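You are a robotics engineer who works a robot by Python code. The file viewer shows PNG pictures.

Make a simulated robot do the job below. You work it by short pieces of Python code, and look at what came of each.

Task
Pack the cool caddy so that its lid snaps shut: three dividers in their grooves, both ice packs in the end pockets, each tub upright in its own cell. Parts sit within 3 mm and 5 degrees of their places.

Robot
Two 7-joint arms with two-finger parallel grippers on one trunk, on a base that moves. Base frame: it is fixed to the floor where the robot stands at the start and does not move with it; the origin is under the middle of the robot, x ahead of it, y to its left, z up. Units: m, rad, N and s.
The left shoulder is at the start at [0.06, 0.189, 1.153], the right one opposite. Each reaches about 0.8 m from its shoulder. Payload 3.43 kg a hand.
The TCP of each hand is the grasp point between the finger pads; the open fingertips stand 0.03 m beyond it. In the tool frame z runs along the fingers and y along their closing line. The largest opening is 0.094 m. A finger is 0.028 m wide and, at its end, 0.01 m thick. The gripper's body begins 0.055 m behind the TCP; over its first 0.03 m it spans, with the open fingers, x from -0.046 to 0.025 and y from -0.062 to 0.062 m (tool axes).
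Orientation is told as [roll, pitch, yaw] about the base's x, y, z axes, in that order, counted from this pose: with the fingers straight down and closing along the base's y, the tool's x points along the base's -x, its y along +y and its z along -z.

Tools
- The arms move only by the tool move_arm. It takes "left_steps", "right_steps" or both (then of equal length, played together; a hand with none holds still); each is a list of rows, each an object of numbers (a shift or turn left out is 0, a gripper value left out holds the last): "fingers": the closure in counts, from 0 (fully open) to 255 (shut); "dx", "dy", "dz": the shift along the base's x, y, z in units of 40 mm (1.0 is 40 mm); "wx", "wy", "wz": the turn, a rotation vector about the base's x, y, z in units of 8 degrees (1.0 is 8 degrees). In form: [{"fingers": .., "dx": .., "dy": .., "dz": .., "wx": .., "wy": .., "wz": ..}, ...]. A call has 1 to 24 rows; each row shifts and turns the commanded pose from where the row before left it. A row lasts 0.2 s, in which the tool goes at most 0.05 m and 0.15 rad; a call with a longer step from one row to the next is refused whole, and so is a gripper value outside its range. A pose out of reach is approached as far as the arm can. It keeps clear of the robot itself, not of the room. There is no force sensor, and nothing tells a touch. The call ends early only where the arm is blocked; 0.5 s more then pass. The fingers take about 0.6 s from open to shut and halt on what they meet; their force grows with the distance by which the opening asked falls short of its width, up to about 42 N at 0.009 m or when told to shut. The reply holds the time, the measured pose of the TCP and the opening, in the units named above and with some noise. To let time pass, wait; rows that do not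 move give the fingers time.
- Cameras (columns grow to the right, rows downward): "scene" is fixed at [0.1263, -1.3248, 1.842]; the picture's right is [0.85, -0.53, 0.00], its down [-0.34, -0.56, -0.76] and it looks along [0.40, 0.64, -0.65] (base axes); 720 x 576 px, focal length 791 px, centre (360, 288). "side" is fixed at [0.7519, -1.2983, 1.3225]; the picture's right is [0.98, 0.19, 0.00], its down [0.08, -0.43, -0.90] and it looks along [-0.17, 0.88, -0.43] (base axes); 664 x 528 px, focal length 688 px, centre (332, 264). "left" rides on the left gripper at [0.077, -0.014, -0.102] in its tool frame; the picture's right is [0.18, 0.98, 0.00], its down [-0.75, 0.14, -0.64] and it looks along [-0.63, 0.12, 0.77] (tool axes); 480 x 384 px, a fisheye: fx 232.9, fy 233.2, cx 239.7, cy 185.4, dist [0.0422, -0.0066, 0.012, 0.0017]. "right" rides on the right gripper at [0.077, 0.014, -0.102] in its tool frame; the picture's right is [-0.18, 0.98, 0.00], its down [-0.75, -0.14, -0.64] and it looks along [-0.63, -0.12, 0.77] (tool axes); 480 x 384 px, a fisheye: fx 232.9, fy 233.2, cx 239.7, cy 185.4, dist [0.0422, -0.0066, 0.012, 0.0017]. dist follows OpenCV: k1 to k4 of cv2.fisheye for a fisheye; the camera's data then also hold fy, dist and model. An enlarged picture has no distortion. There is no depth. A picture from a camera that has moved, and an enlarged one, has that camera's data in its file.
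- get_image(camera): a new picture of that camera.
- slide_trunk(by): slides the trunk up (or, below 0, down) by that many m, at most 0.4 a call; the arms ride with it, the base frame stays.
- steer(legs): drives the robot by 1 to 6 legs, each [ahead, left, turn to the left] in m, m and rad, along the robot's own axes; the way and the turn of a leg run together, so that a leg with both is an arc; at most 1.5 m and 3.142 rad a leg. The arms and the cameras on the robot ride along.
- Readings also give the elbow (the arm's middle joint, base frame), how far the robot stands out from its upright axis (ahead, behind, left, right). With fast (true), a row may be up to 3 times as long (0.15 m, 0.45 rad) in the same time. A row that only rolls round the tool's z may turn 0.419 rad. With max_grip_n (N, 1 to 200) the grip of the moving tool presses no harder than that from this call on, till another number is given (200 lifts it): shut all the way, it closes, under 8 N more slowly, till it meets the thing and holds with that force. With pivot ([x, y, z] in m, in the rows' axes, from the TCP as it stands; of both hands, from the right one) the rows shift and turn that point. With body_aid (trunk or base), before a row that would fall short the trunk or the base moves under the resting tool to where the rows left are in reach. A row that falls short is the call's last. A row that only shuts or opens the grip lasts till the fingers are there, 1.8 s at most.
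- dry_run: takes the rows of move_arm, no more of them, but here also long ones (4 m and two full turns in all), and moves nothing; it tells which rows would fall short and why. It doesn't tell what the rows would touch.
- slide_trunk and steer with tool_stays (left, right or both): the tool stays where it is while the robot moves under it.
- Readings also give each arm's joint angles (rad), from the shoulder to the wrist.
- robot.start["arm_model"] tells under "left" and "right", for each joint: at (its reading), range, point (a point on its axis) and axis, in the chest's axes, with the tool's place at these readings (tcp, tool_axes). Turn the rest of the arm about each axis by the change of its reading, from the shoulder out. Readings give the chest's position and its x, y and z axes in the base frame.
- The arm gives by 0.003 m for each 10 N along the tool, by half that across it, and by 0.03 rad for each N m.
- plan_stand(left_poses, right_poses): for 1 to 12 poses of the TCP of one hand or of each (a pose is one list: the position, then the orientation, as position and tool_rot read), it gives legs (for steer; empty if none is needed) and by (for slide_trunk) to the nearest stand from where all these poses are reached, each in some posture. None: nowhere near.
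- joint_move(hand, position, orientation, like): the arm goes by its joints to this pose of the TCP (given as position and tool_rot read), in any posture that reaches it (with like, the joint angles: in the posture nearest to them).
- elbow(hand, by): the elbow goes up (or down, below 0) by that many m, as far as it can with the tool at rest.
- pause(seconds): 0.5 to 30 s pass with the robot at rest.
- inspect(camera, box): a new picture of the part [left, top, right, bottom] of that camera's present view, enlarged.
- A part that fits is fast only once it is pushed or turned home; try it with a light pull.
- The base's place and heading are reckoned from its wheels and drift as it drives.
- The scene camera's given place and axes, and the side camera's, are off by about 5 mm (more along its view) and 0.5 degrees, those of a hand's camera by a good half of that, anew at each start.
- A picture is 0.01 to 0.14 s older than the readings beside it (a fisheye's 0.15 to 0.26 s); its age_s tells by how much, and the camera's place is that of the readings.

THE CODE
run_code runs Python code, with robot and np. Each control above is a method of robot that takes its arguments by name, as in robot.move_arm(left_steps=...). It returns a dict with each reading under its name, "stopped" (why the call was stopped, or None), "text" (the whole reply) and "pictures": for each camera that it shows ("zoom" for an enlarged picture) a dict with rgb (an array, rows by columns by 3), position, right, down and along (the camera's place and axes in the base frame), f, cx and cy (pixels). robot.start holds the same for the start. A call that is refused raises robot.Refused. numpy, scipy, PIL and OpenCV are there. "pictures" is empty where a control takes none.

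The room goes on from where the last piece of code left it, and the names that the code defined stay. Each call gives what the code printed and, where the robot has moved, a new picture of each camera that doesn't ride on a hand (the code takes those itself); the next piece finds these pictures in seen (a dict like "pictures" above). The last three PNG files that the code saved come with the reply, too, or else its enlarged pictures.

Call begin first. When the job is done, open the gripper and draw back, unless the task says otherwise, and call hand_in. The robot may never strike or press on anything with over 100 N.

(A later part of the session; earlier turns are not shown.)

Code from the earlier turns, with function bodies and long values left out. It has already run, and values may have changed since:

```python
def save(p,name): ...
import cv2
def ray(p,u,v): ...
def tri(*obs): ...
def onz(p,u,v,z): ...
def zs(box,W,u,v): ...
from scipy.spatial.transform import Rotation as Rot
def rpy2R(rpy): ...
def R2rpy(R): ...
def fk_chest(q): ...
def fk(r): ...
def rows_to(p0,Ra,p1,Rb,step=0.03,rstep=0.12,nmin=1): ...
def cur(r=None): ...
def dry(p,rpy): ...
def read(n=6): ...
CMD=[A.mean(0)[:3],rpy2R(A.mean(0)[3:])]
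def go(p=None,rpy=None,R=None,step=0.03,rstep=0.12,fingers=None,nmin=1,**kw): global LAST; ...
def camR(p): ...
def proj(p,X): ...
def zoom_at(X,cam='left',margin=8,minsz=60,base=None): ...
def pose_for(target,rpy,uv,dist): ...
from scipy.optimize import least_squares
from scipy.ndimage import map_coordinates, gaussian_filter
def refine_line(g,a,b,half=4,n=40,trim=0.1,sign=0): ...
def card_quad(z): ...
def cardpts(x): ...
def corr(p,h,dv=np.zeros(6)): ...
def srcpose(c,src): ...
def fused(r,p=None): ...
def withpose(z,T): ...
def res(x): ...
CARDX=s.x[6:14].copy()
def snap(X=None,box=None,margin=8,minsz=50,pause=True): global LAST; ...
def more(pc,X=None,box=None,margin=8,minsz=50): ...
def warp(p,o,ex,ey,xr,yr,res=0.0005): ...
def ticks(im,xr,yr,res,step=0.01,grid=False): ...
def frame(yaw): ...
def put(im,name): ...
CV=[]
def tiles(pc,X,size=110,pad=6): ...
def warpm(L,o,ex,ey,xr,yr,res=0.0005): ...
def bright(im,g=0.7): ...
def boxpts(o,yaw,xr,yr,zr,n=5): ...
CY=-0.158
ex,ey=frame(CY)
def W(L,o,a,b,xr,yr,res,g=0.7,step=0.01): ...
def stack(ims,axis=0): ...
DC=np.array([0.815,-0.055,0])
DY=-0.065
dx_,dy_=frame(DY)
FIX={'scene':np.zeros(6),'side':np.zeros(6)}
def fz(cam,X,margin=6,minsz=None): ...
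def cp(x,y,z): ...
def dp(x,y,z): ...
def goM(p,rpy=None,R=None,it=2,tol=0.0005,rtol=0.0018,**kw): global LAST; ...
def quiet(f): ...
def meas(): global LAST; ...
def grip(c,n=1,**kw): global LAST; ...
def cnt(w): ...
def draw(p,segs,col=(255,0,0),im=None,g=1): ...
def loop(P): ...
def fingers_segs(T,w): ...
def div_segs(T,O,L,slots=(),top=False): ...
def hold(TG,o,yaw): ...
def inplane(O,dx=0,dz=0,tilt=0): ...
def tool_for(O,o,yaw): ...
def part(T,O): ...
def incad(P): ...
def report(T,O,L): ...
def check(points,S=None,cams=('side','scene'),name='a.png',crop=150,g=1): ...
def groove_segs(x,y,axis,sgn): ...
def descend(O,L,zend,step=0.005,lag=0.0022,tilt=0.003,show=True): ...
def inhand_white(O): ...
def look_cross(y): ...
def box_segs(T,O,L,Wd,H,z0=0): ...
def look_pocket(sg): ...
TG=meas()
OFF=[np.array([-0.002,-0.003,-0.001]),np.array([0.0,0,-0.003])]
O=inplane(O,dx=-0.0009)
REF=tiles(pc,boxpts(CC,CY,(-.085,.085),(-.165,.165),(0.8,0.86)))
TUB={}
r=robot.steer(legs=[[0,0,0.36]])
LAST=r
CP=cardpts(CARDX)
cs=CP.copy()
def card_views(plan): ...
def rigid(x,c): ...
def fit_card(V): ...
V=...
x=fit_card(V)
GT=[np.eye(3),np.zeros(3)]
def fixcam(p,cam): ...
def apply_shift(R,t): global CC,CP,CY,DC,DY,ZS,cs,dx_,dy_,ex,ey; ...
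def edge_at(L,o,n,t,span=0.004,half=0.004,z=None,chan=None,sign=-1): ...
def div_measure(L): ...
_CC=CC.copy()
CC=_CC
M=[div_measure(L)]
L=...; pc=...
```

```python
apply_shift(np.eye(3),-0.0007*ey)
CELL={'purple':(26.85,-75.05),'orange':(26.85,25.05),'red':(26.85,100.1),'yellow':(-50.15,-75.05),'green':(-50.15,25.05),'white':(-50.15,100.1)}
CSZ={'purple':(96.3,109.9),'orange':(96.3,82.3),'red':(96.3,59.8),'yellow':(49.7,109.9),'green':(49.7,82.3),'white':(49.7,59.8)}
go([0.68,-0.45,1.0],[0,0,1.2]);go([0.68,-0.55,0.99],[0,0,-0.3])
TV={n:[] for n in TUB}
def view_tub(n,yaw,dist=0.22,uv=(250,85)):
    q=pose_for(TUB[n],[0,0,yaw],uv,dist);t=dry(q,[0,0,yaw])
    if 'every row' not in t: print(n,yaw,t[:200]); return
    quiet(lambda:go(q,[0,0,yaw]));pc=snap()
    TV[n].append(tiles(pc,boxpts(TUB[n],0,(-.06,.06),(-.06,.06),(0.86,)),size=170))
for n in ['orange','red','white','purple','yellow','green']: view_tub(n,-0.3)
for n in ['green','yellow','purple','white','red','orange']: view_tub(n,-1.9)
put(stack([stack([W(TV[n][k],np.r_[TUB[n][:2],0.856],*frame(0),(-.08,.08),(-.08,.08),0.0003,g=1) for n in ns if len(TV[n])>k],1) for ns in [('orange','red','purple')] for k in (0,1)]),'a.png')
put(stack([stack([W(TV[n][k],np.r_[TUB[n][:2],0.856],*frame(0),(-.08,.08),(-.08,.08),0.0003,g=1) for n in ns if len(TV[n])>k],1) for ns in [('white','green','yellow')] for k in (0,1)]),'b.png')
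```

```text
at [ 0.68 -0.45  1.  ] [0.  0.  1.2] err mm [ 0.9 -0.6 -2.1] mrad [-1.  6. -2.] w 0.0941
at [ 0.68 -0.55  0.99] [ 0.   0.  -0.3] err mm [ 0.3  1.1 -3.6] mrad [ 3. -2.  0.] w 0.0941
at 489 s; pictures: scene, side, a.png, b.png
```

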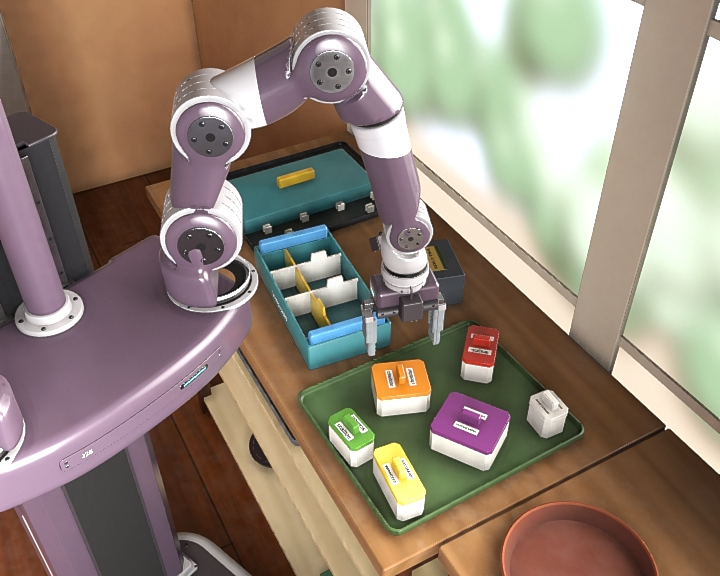

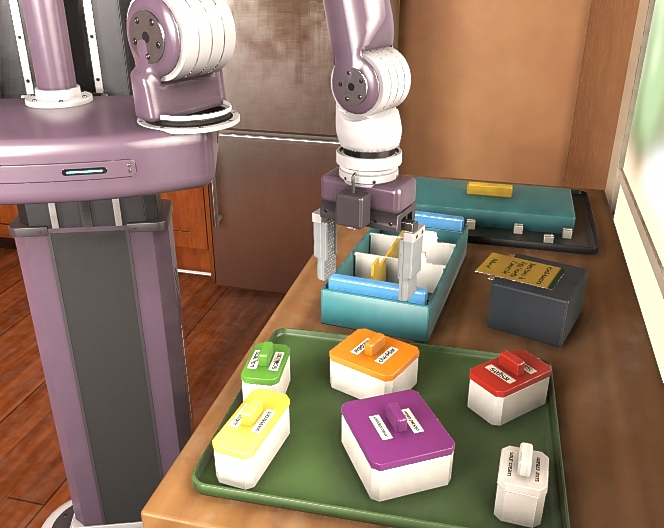

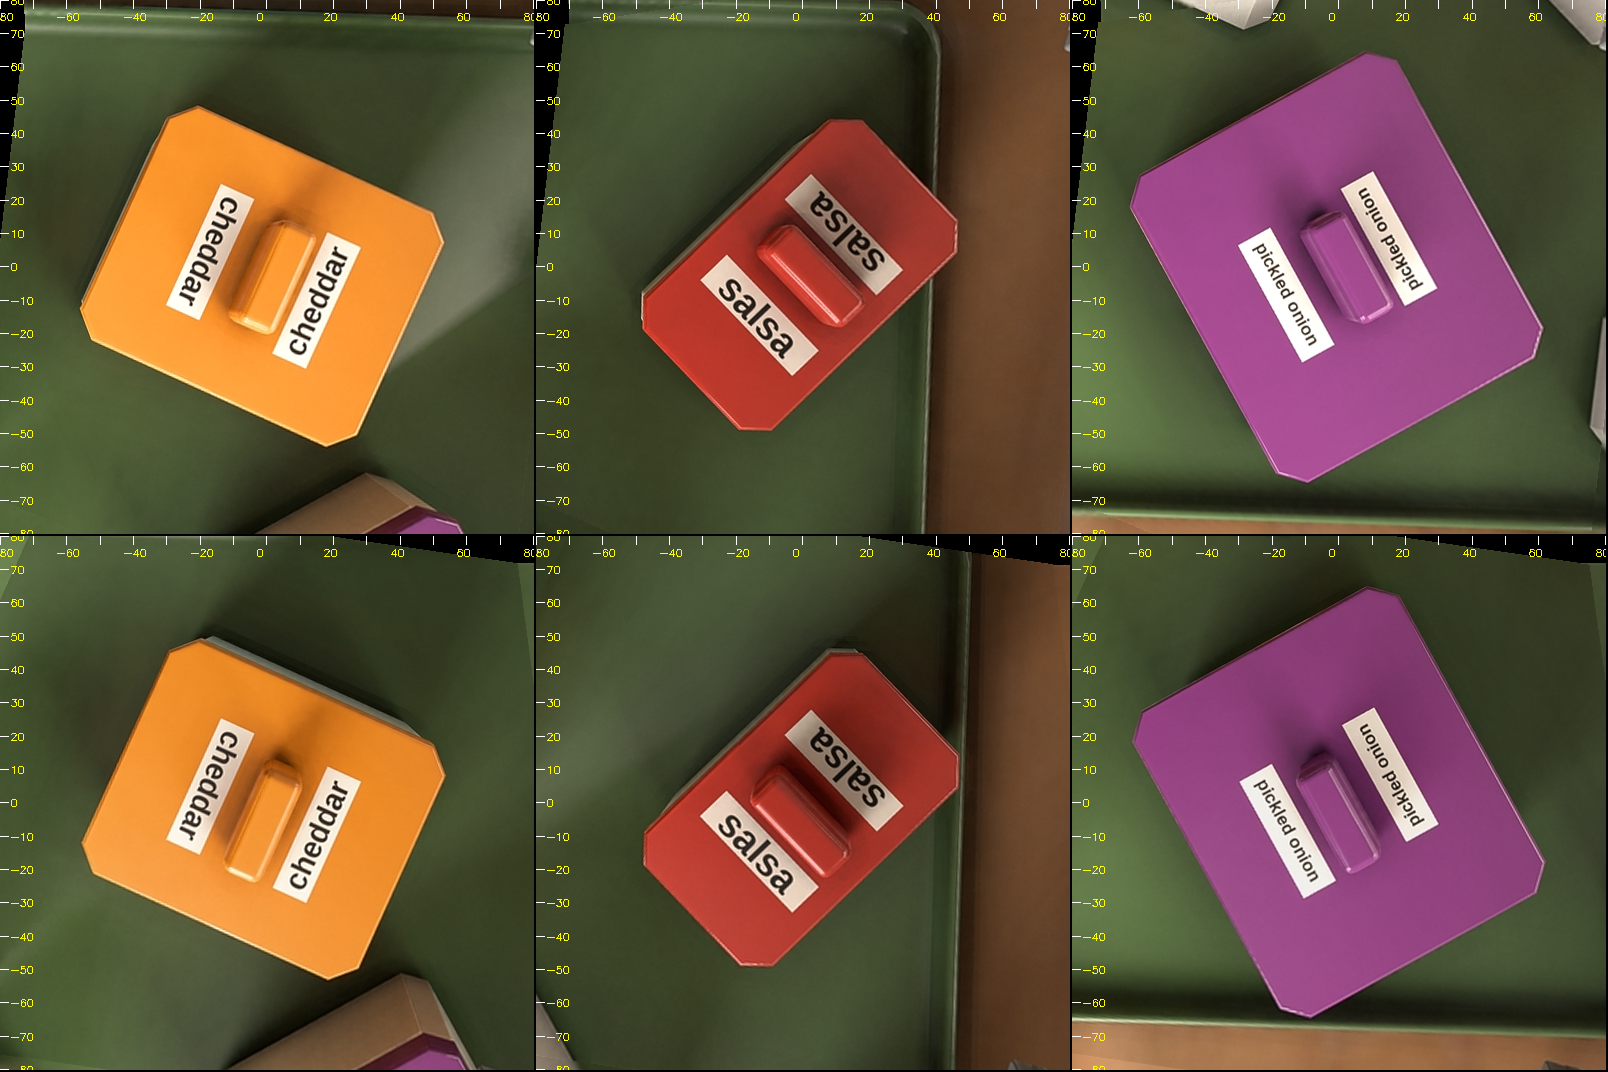

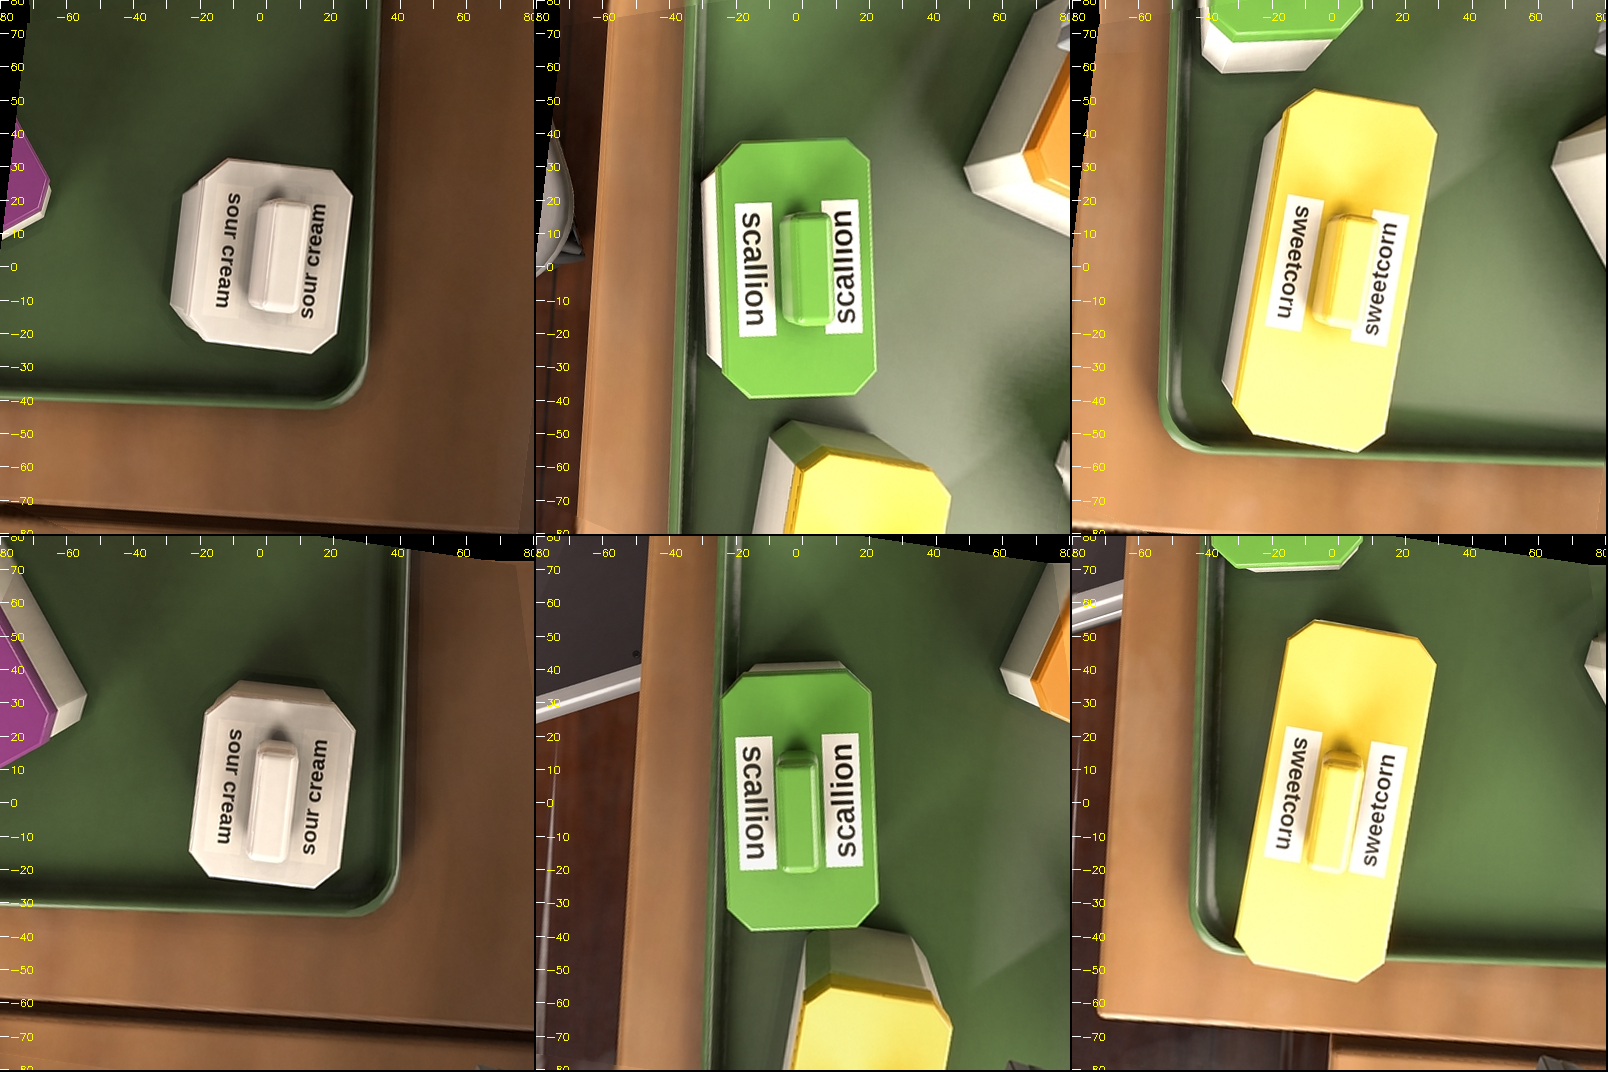

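```python
TP_={'orange':(-1.2,-2.5,65.9-180),'red':(-0.6,-1.9,-46.5),'purple':(-0.2,0,-61.3),'white':(1.4,3.2,83.1-180),'green':(-1.2,0.3,91.9-180),'yellow':(-0.8,-0.3,80-180)}
TUBP={n:(np.r_[TUB[n][:2]+np.array(v[:2])/1000,0.8052],np.radians(v[2])) for n,v in TP_.items()}
def tsize(n): return (CSZ[n][1]-4.9)/1000,(CSZ[n][0]-4.9)/1000
def tub_view(n,O,z):
    o,R=part(z['T'],O);l,w=tsize(n);xr=(-.062,.03);yr=(-.055,.055);res=0.00015
    im=W(z,o+R[:,2]*0.05,R[:,0],R[:,1],xr,yr,res,g=1)
    for a,b in [((-l/2,-w/2),(-l/2,-w/2+.012)),((-l/2,w/2),(-l/2,w/2-.012)),((-l/2,-w/2),(-l/2+.012,-w/2)),((-l/2,w/2),(-l/2+.012,w/2)),((0,w/2),(.01,w/2)),((0,-w/2),(.01,-w/2))]:
        f=lambda q:(int(round((q[0]-xr[0])/res-.5)),int(round((yr[1]-q[1])/res-.5)))
        cv2.line(im,f(a),f(b),(0,255,255),1)
    return im
def pick_tub(n):
    global O,OFF,TG
    o,yaw=TUBP[n]
    quiet(lambda:go(np.r_[o[:2],0.97],[0,0,yaw]));grip(cnt(0.03))
    OFF=[np.array([0.0,0.0,0.002]),np.zeros(3)]
    T=goM(np.r_[o[:2],0.915],[0,0,yaw],it=2,rtol=0.004,step=0.015)
    T=goM(np.r_[o[:2],0.8895],[0,0,yaw],it=2,rtol=0.004,tol=0.0007,step=0.008)
    z0=snap(box=[120,0,380,215]);a=tub_view(n,hold(z0['T'],o,yaw),z0)
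    grip(cnt(0.018));grip(255)
    TG=meas();O=inplane(hold(TG,o,yaw));print(O[0],O[1][2,0])
    quiet(lambda:go(CMD[0]+[0,0,0.012],step=0.004));quiet(lambda:go(CMD[0]+[0,0,0.02],step=0.01))
    z1=snap(box=[120,0,380,215]);b=tub_view(n,O,z1);print('width',LAST['left_gripper_width'])
    put(stack([a,b],1),'a.png')
    S=box_segs(z1['T'],O,*tsize(n),0.05);P=[s[0] for s in S]
    put(stack([draw(fz(c,P,margin=12),S) for c in ['side','scene']],1),'b.png')
pick_tub('red')
```

```text
width 0.0298 None
M [ 0.8217 -0.5901  0.9146] [ 0.      0.0006 -0.8122] err mm [-0.3 -0.1 -0.4] mrad [ 0.5  0.4 -0.6] k 1 w 0.0298
M [ 0.8214 -0.5897  0.8889] [-0.0002  0.0026 -0.8124] err mm [-0.6  0.2 -0.6] mrad [ 1.8  2.  -0.8] k 0 w 0.0298
width 0.0179 None
width 0.0114 None
[-0.0007  0.      0.0842] -0.0028884391168997495
width 0.0114
at 501 s; pictures: scene, side, a.png, b.png
```

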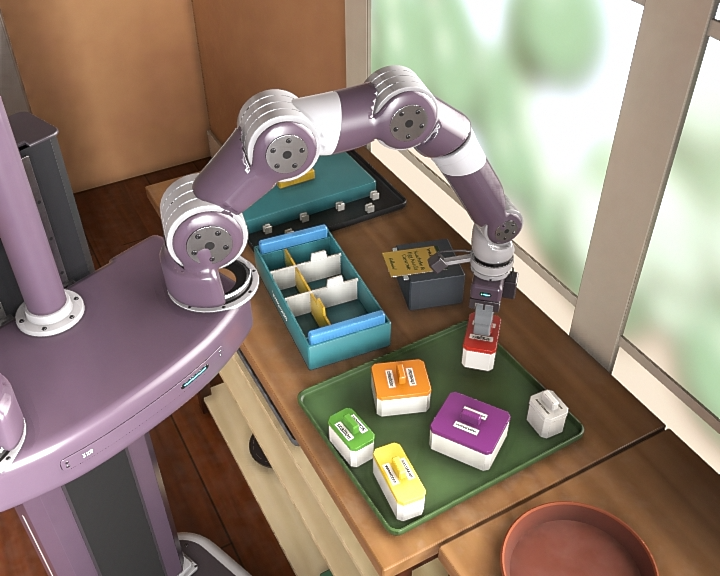

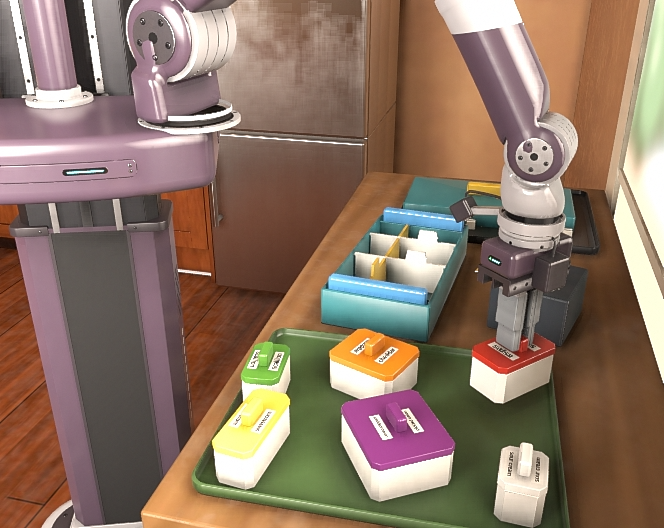

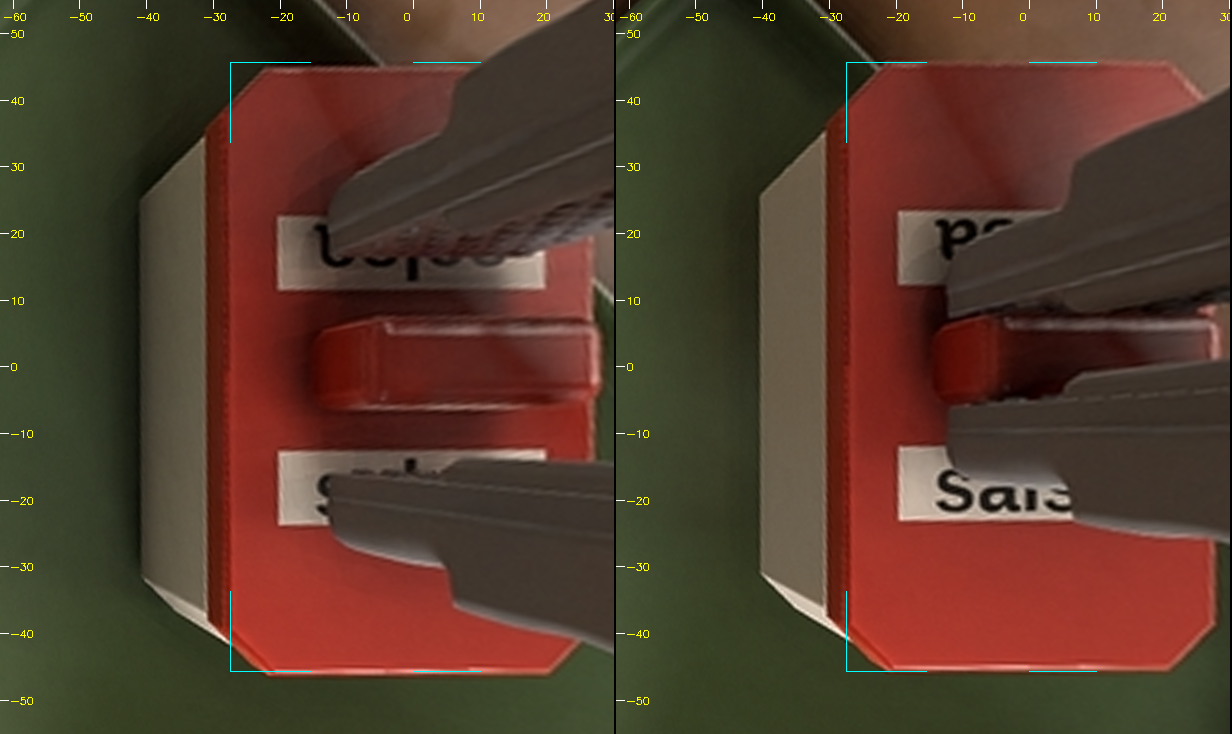

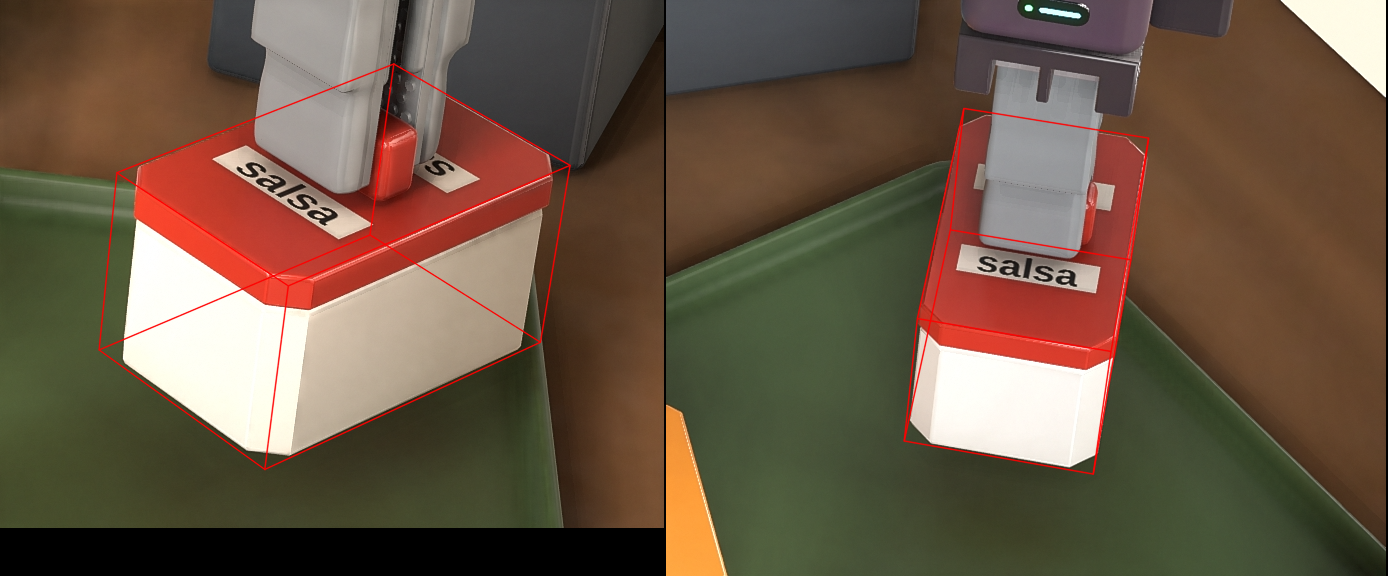

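```python
def cell_segs(n,z=855):
    x,y=CELL[n];a,b=CSZ[n];return loop([cp(x+i*a/2,y+j*b/2,z) for i,j in [(-1,-1),(1,-1),(1,1),(-1,1)]])
def look_cell(n):
    z=snap(box=[120,0,380,215]);T=z['T'];o,R=part(T,O);x,y=CELL[n]
    S=box_segs(T,O,*tsize(n),0.05);P=[s[0] for s in S+cell_segs(n)]
    ims=[draw(z,cell_segs(n),col=(255,0,255),im=draw(z,S))]
    for c in ['side','scene']:
        f=fz(c,P,margin=8);ims.append(draw(f,cell_segs(n),col=(255,0,255),im=draw(f,S)))
    put(stack(ims,1),'b.png');put(tub_view(n,O,z),'a.png')
    print('tub at',incad(o).round(1),'cell',CELL[n],'tilt mrad',(R[2,:2]*1000).round(1))
def carry_tub(n,yaw=None):
    global OFF
    yaw=CY-np.pi/2 if yaw is None else yaw
    quiet(lambda:go(np.r_[CMD[0][:2],0.99],step=0.015))
    p_,R_=tool_for(O,cp(*CELL[n],905),yaw)
    t=dry(p_,R2rpy(R_));assert 'every row' in t,t
    quiet(lambda:go(p_,R=R_,step=0.02,rstep=0.1))
    OFF=[np.array([0.0,0.0,0.001]),np.zeros(3)]
    goM(p_-[0,0,0.012],R=R_,it=1,rtol=0.004,step=0.008)
    p_,R_=tool_for(O,cp(*CELL[n],880),yaw)
    goM(p_,R=R_,it=3,rtol=0.005,tol=0.0006,step=0.008);look_cell(n)
O=inplane(O,dx=0.0004)
carry_tub('red')
```

```text
M [ 0.7048 -0.1948  0.9775] [ 0.0022  0.0033 -1.7314] err mm [-0.8  1.   0.3] mrad [ 0.  -2.2 -2.4] k 1 w 0.0114
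M [ 0.7055 -0.1954  0.9646] [ 0.0022  0.0037 -1.732 ] err mm [-0.1  0.4  0.4] mrad [ 0.4 -2.3 -3. ] k 1 w 0.0114
tub at [ 26.9 100.5 880.4] cell (26.85, 100.1) tilt mrad [-0.8  2.2]
at 513 s; pictures: scene, side, b.png, a.png
```

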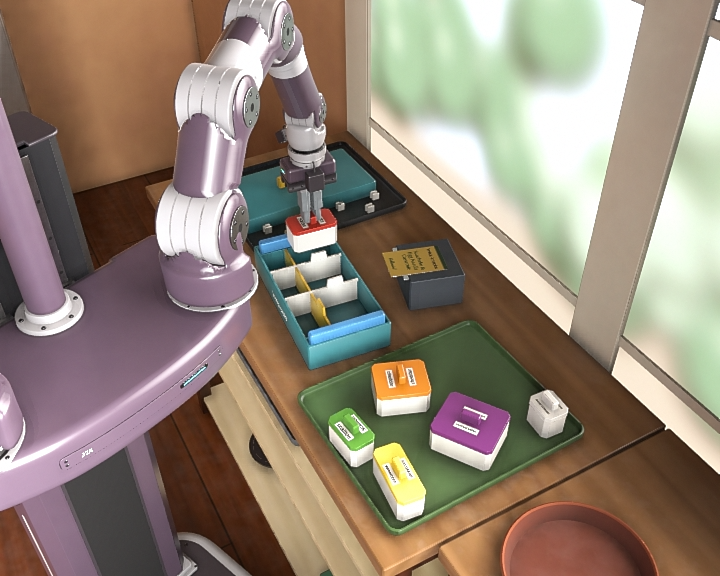

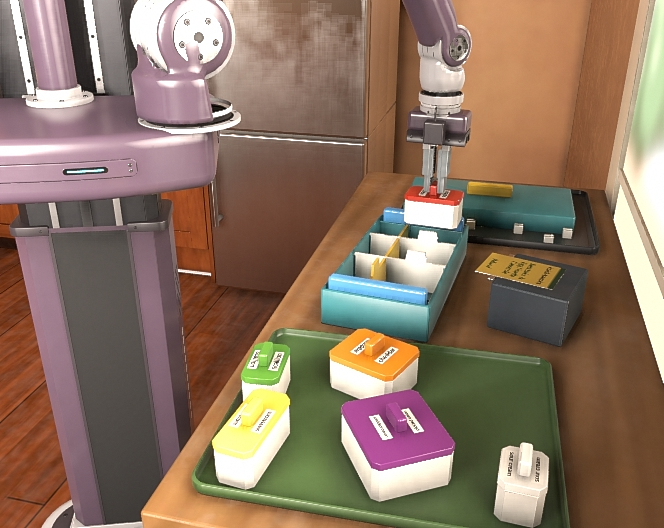

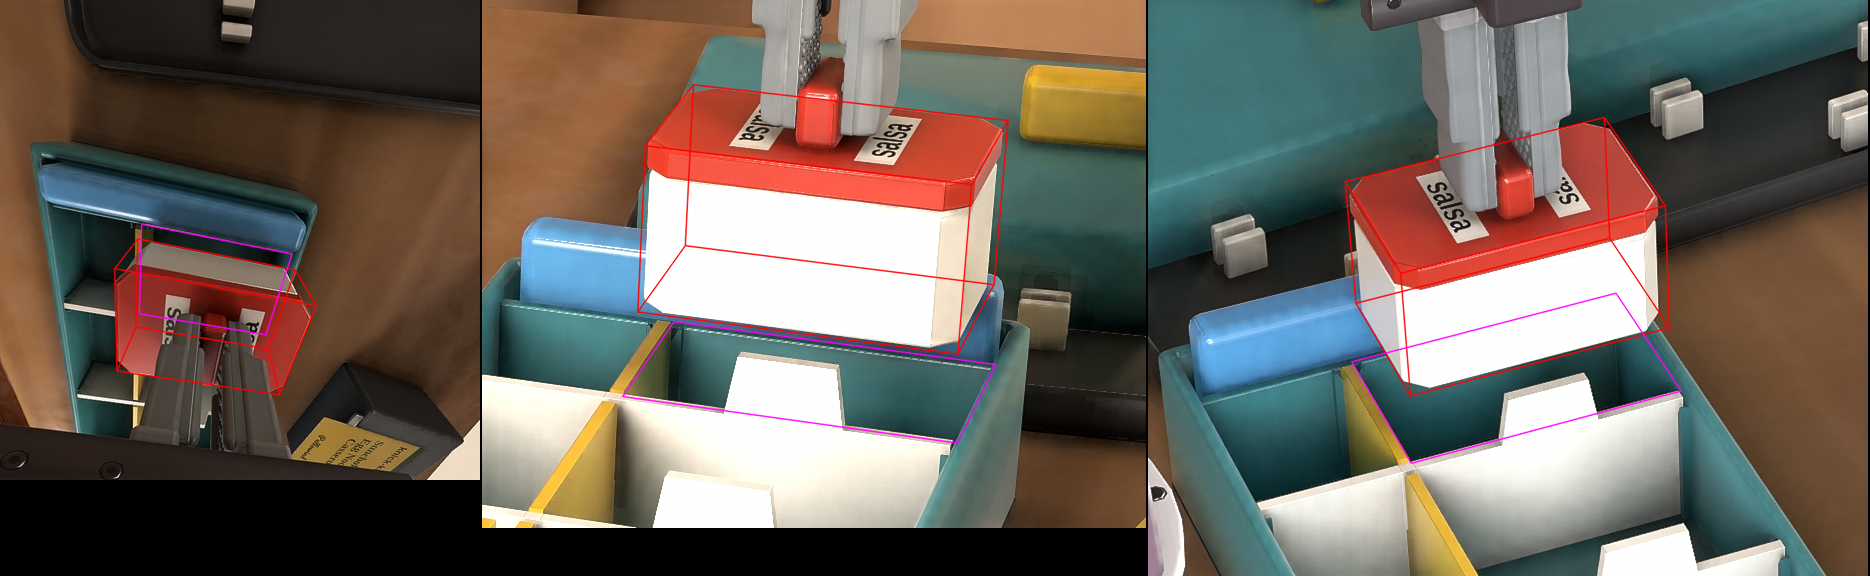

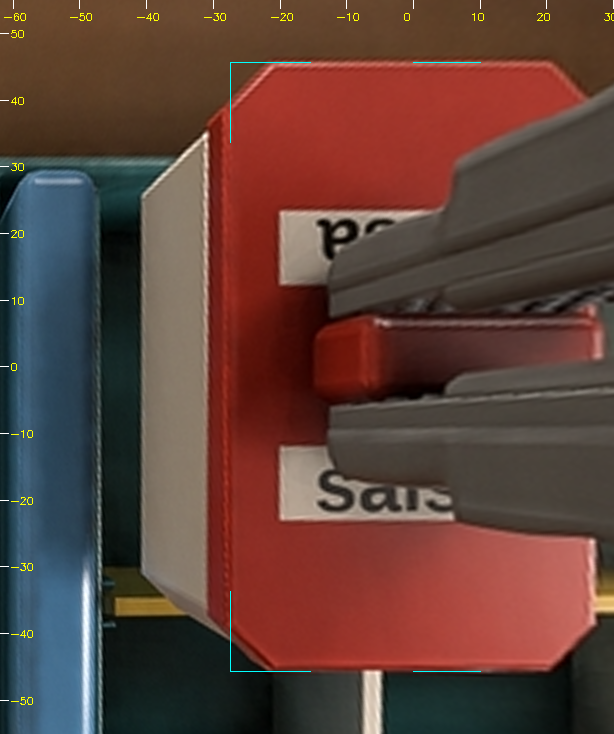

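```python
def descend2(O,tgt,zend,step=0.006,lag=0.0026,rot=0.015,gain=0.4):
    T=meas();o,R=part(T,O);z0=o[2]-CMD[0][2];u0=R[2,:2].copy();log=[];ok=True
    while True:
        left=CMD[0][2]+z0-zend
        if left<1e-4: break
        e=(np.array(tgt)-o)*[1,1,0]*gain if o[2]>0.809 else np.zeros(3)
        s=min(step if left>0.009 else 0.003,left)
        quiet(lambda:go(CMD[0]+np.clip(e,-0.0007,0.0007)+[0,0,-s],step=0.003));T=meas();o,R=part(T,O)
        lg=o[2]-CMD[0][2]-z0;tl=R[2,:2]-u0
        log.append('%s lag %.1f tilt %s'%(incad(o).round(1),lg*1000,(tl*1000).round(0)))
        if lg>lag or np.abs(tl).max()>rot: ok=False;break
        if lg<0: z0+=0.3*lg
    print('\n'.join(log));return o[2]<0.8075,T
ok,T=descend2(O,cp(*CELL['red'],805),0.803);print(ok)
look_cell('red')
```

```text
[ 26.7 100.3 874.3] lag -0.1 tilt [-0.  0.]
[ 26.2 100.3 867.8] lag -0.6 tilt [ 1. -1.]
[ 26.9 100.1 861.8] lag -0.4 tilt [ 1. -0.]
[ 27.4 101.5 856.3] lag 0.2 tilt [-0.  1.]
[ 27.   99.9 849.8] lag -0.3 tilt [-1.  0.]
[ 27.1  99.6 844.5] lag 0.5 tilt [-0.  0.]
[ 27.4 100.3 838.1] lag 0.1 tilt [ 0. -0.]
[ 26.   99.1 832.4] lag 0.4 tilt [ 1. -1.]
[ 26.8 100.7 826.1] lag 0.1 tilt [ 0. -0.]
[ 27.7  99.  820.2] lag 0.2 tilt [ 1. -0.]
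[ 26.  100.9 814.5] lag 0.5 tilt [ 1. -0.]
[ 26.4 101.4 808. ] lag -0.0 tilt [-1. -0.]
[ 26.1 100.3 805.2] lag 0.2 tilt [ 1. -2.]
[ 26.3 100.4 805.2] lag 2.2 tilt [ 1. -1.]
True
tub at [ 26.2 100.4 805.2] cell (26.85, 100.1) tilt mrad [0.1 0.8]
at 533 s; pictures: scene, side, b.png, a.png
```

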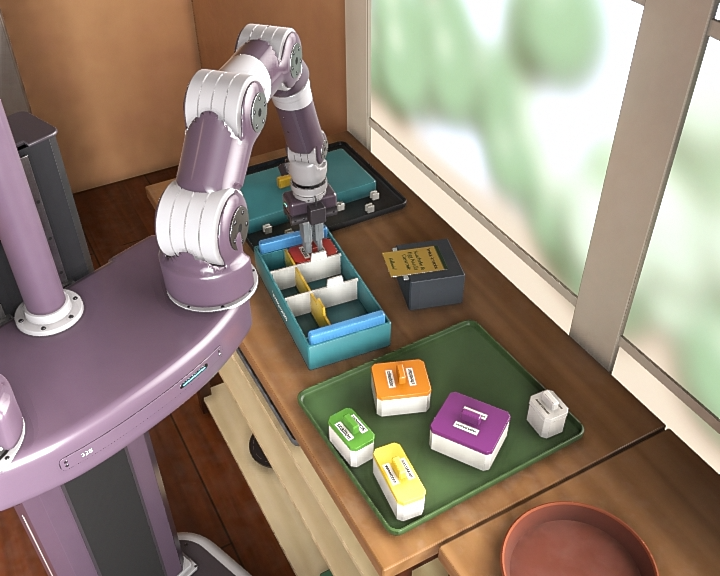

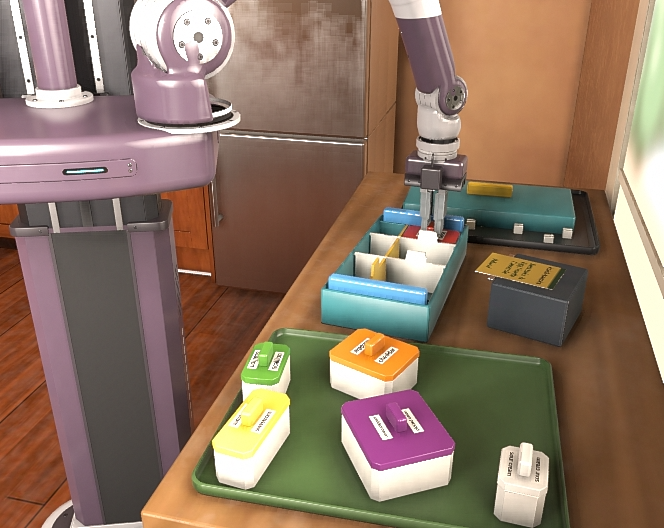

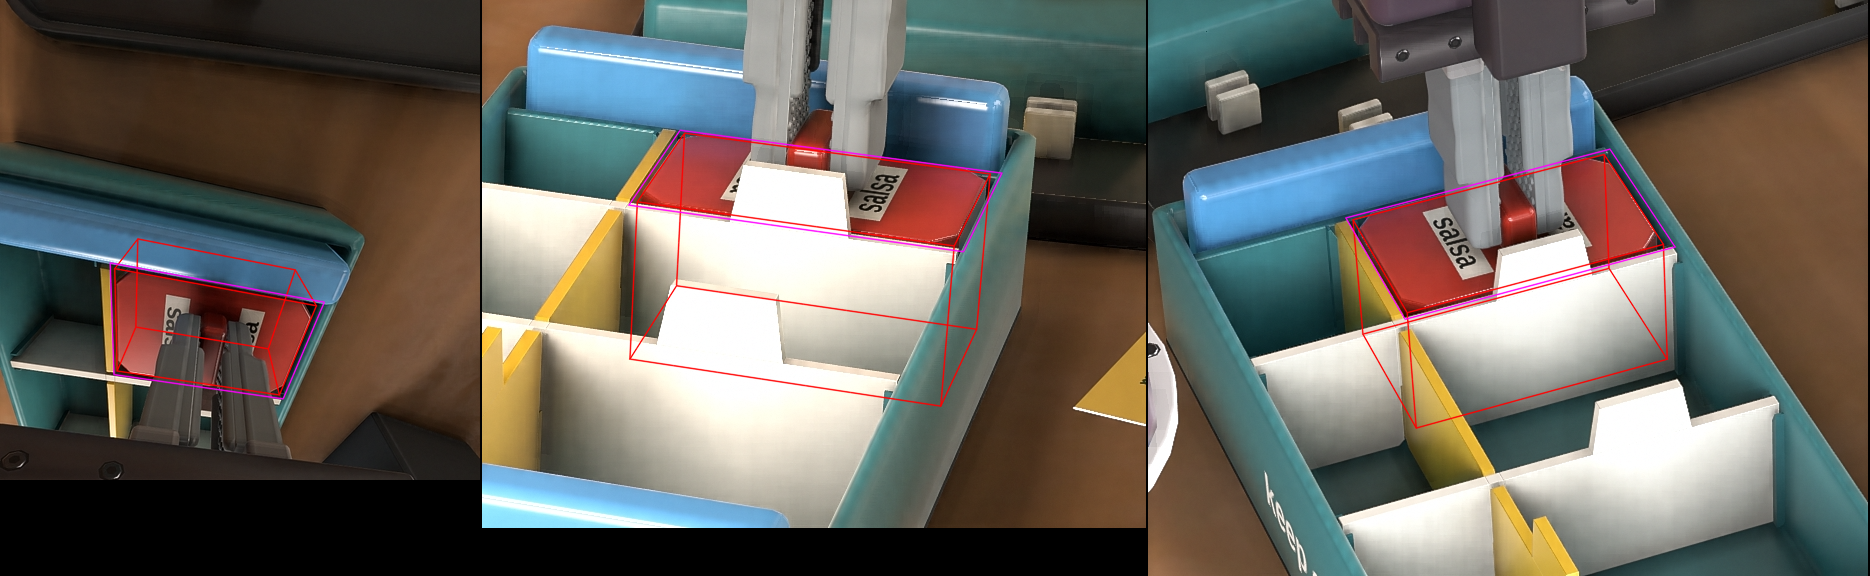

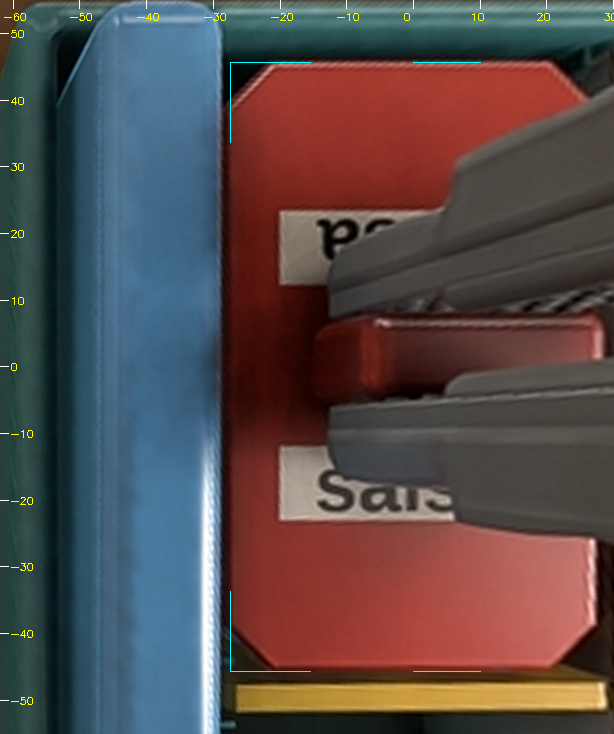

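```python
def release_tub():
    quiet(lambda:go(CMD[0]+[0,0,0.0012],step=0.002))
    grip(cnt(0.019))
    quiet(lambda:go(CMD[0]+[0,0,0.024],step=0.006));quiet(lambda:go(np.r_[CMD[0][:2],0.97]))
release_tub()
pick_tub('white')
```

```text
width 0.0195 None
width 0.0304 None
M [ 0.8274 -0.7587  0.9148] [ 0.0048  0.0012 -1.6969] err mm [-0.  -0.8 -0.2] mrad [ 0.6 -4.9 -5.7] k 2 w 0.0304
M [ 0.8277 -0.7577  0.8894] [-0.0008 -0.0041 -1.6884] err mm [ 0.2  0.3 -0.1] mrad [-4.   1.2  2.8] k 2 w 0.0304
width 0.0183 None
width 0.0109 None
[-0.0003  0.      0.0842] 0.0018089837601557668
width 0.0109
at 555 s; pictures: scene, side, a.png, b.png
```

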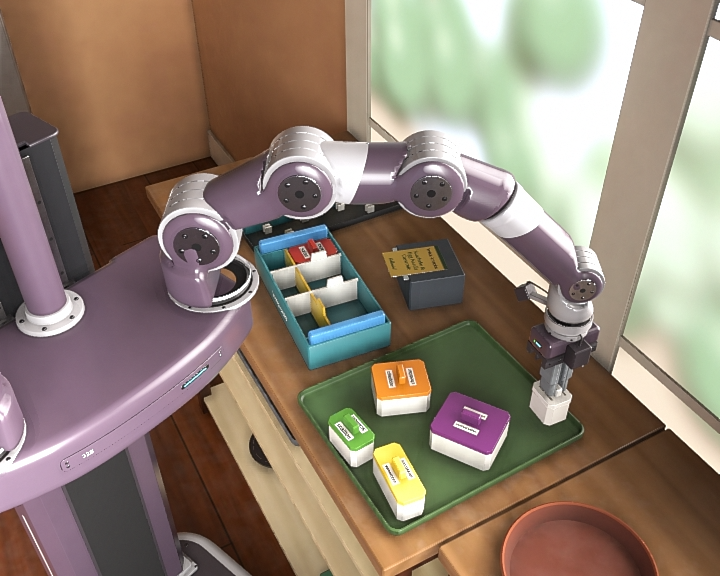

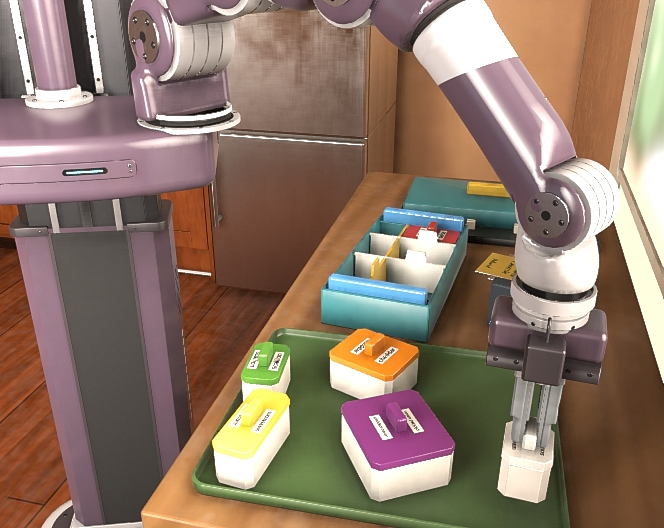

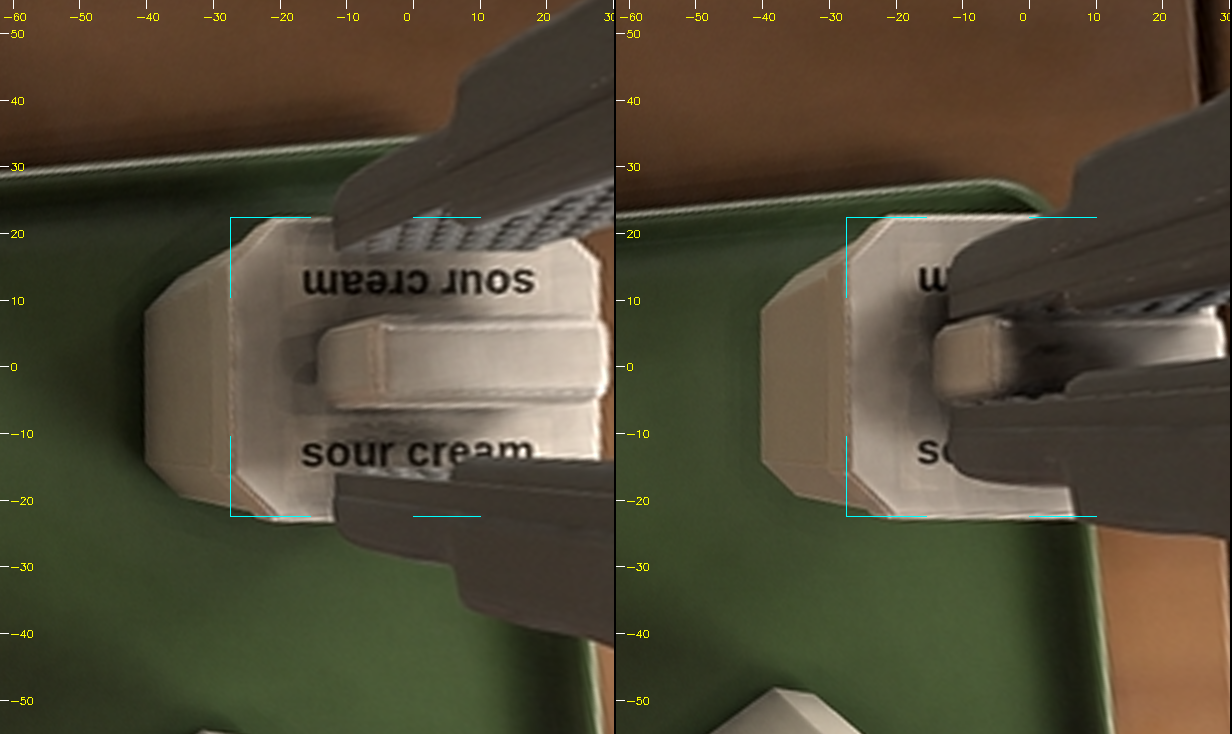

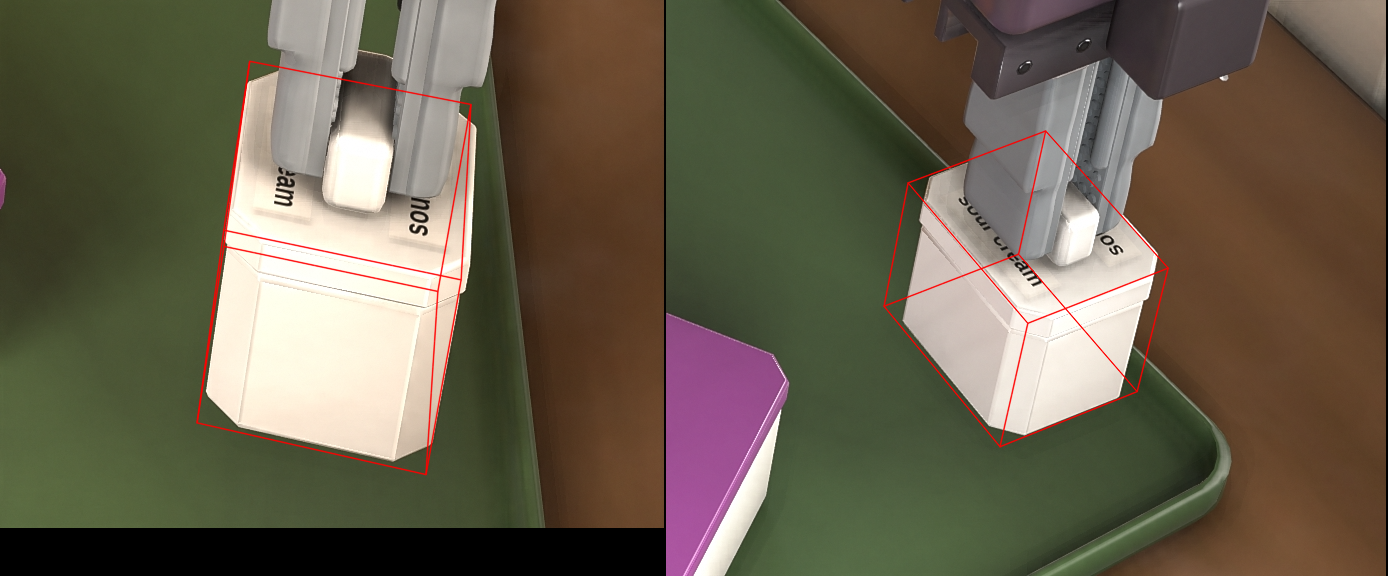

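```python
O=inplane(O,dx=0.0006)
carry_tub('white');print(LAST['left_joint angles'])
```

```text
M [ 0.6297 -0.1824  0.9768] [ 0.0006 -0.0021 -1.7257] err mm [ 0.1  1.2 -0.4] mrad [-0.4 -0.6  3.2] k 1 w 0.0109
M [ 0.6297 -0.183   0.9642] [-0.0002 -0.0023 -1.7258] err mm [0.1 0.5 0. ] mrad [-0.5  0.3  3.2] k 1 w 0.0109
tub at [-50.1 100.6 880. ] cell (-50.15, 100.1) tilt mrad [ 0.5 -0.2]
[2.155, 0.463, 0.618, 1.625, 0.002, 0.438, -2.616]
at 569 s; pictures: scene, side, b.png, a.png
```

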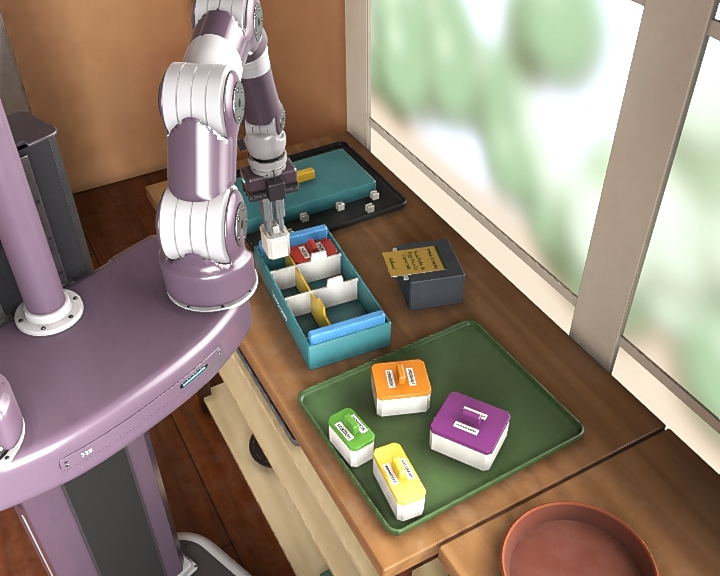

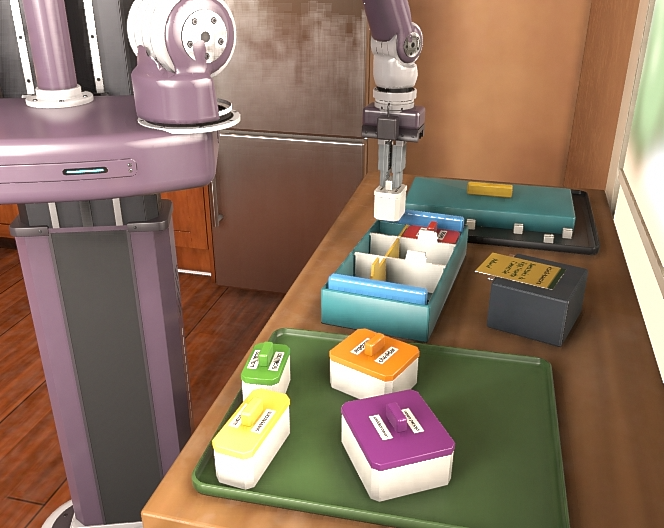

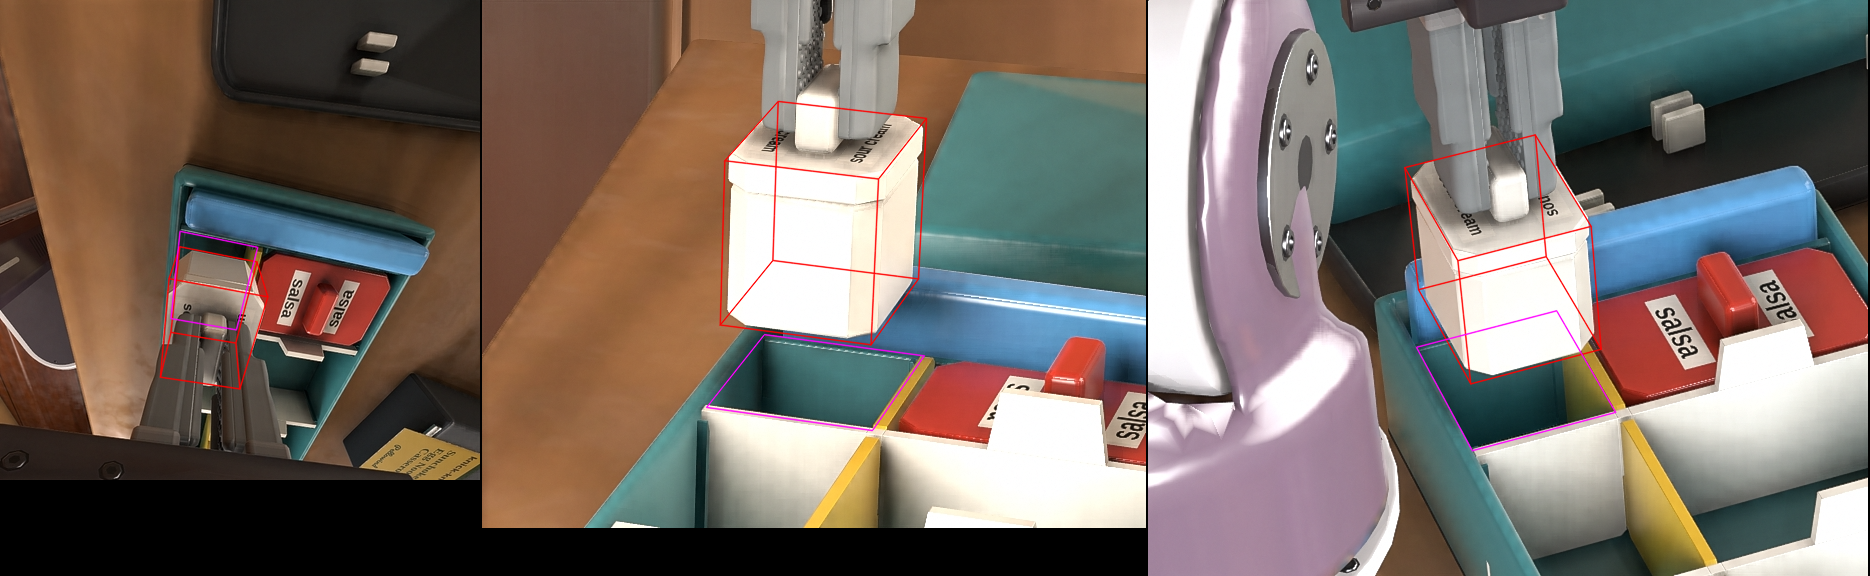

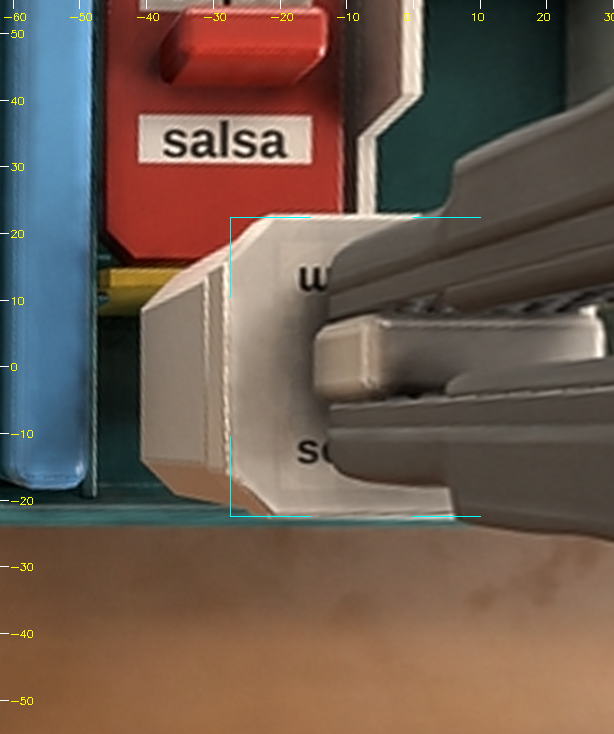

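```python
ok,T=descend2(O,cp(*CELL['white'],805),0.803);print(ok)
look_cell('white')
if ok:
    import shutil;shutil.copy('b.png','c.png')
    release_tub();pick_tub('orange')
```

```text
[-50.6 100.5 874.3] lag 0.3 tilt [-1.  1.]
[-50.3  99.4 867.4] lag -0.6 tilt [-0.  1.]
[-49.7  99.8 862.6] lag 0.8 tilt [ 0. -0.]
[-50.2 100.1 855.7] lag -0.2 tilt [-0.  1.]
[-50.6  99.4 848.9] lag -0.9 tilt [ 1. -0.]
[-50.3 101.  842.9] lag -0.6 tilt [-0. -0.]
[-49.7 100.8 837.9] lag 0.6 tilt [-1.  1.]
[-49.7  99.3 832.4] lag 1.0 tilt [-0.  0.]
[-50.7  99.9 825.5] lag 0.2 tilt [1. 0.]
[-49.4 100.2 820.4] lag 1.1 tilt [0. 1.]
[-50.  100.4 814.4] lag 1.0 tilt [0. 1.]
[-50.2  99.8 808.8] lag 1.4 tilt [0. 1.]
[-49.7 100.8 806.4] lag 2.1 tilt [-1.  2.]
[-49.9 100.4 806.3] lag 3.3 tilt [0. 1.]
True
tub at [-49.9 100.4 806.3] cell (-50.15, 100.1) tilt mrad [0.6 1.2]
width 0.0192 None
width 0.03 None
M [ 0.657  -0.5807  0.9151] [ 0.0008 -0.002  -1.9872] err mm [ 0.3 -0.5  0.1] mrad [-2.1  0.   4.2] k 2 w 0.03
M [ 0.6564 -0.5806  0.8897] [ 0.0006 -0.0023 -1.9883] err mm [-0.2 -0.4  0.2] mrad [-2.4  0.4  3.1] k 0 w 0.03
width 0.0181 None
width 0.0117 None
[0.0007 0.     0.0848] 0.0017579274932081421
width 0.0117
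at 608 s; pictures: scene, side, c.png, a.png, b.png
```

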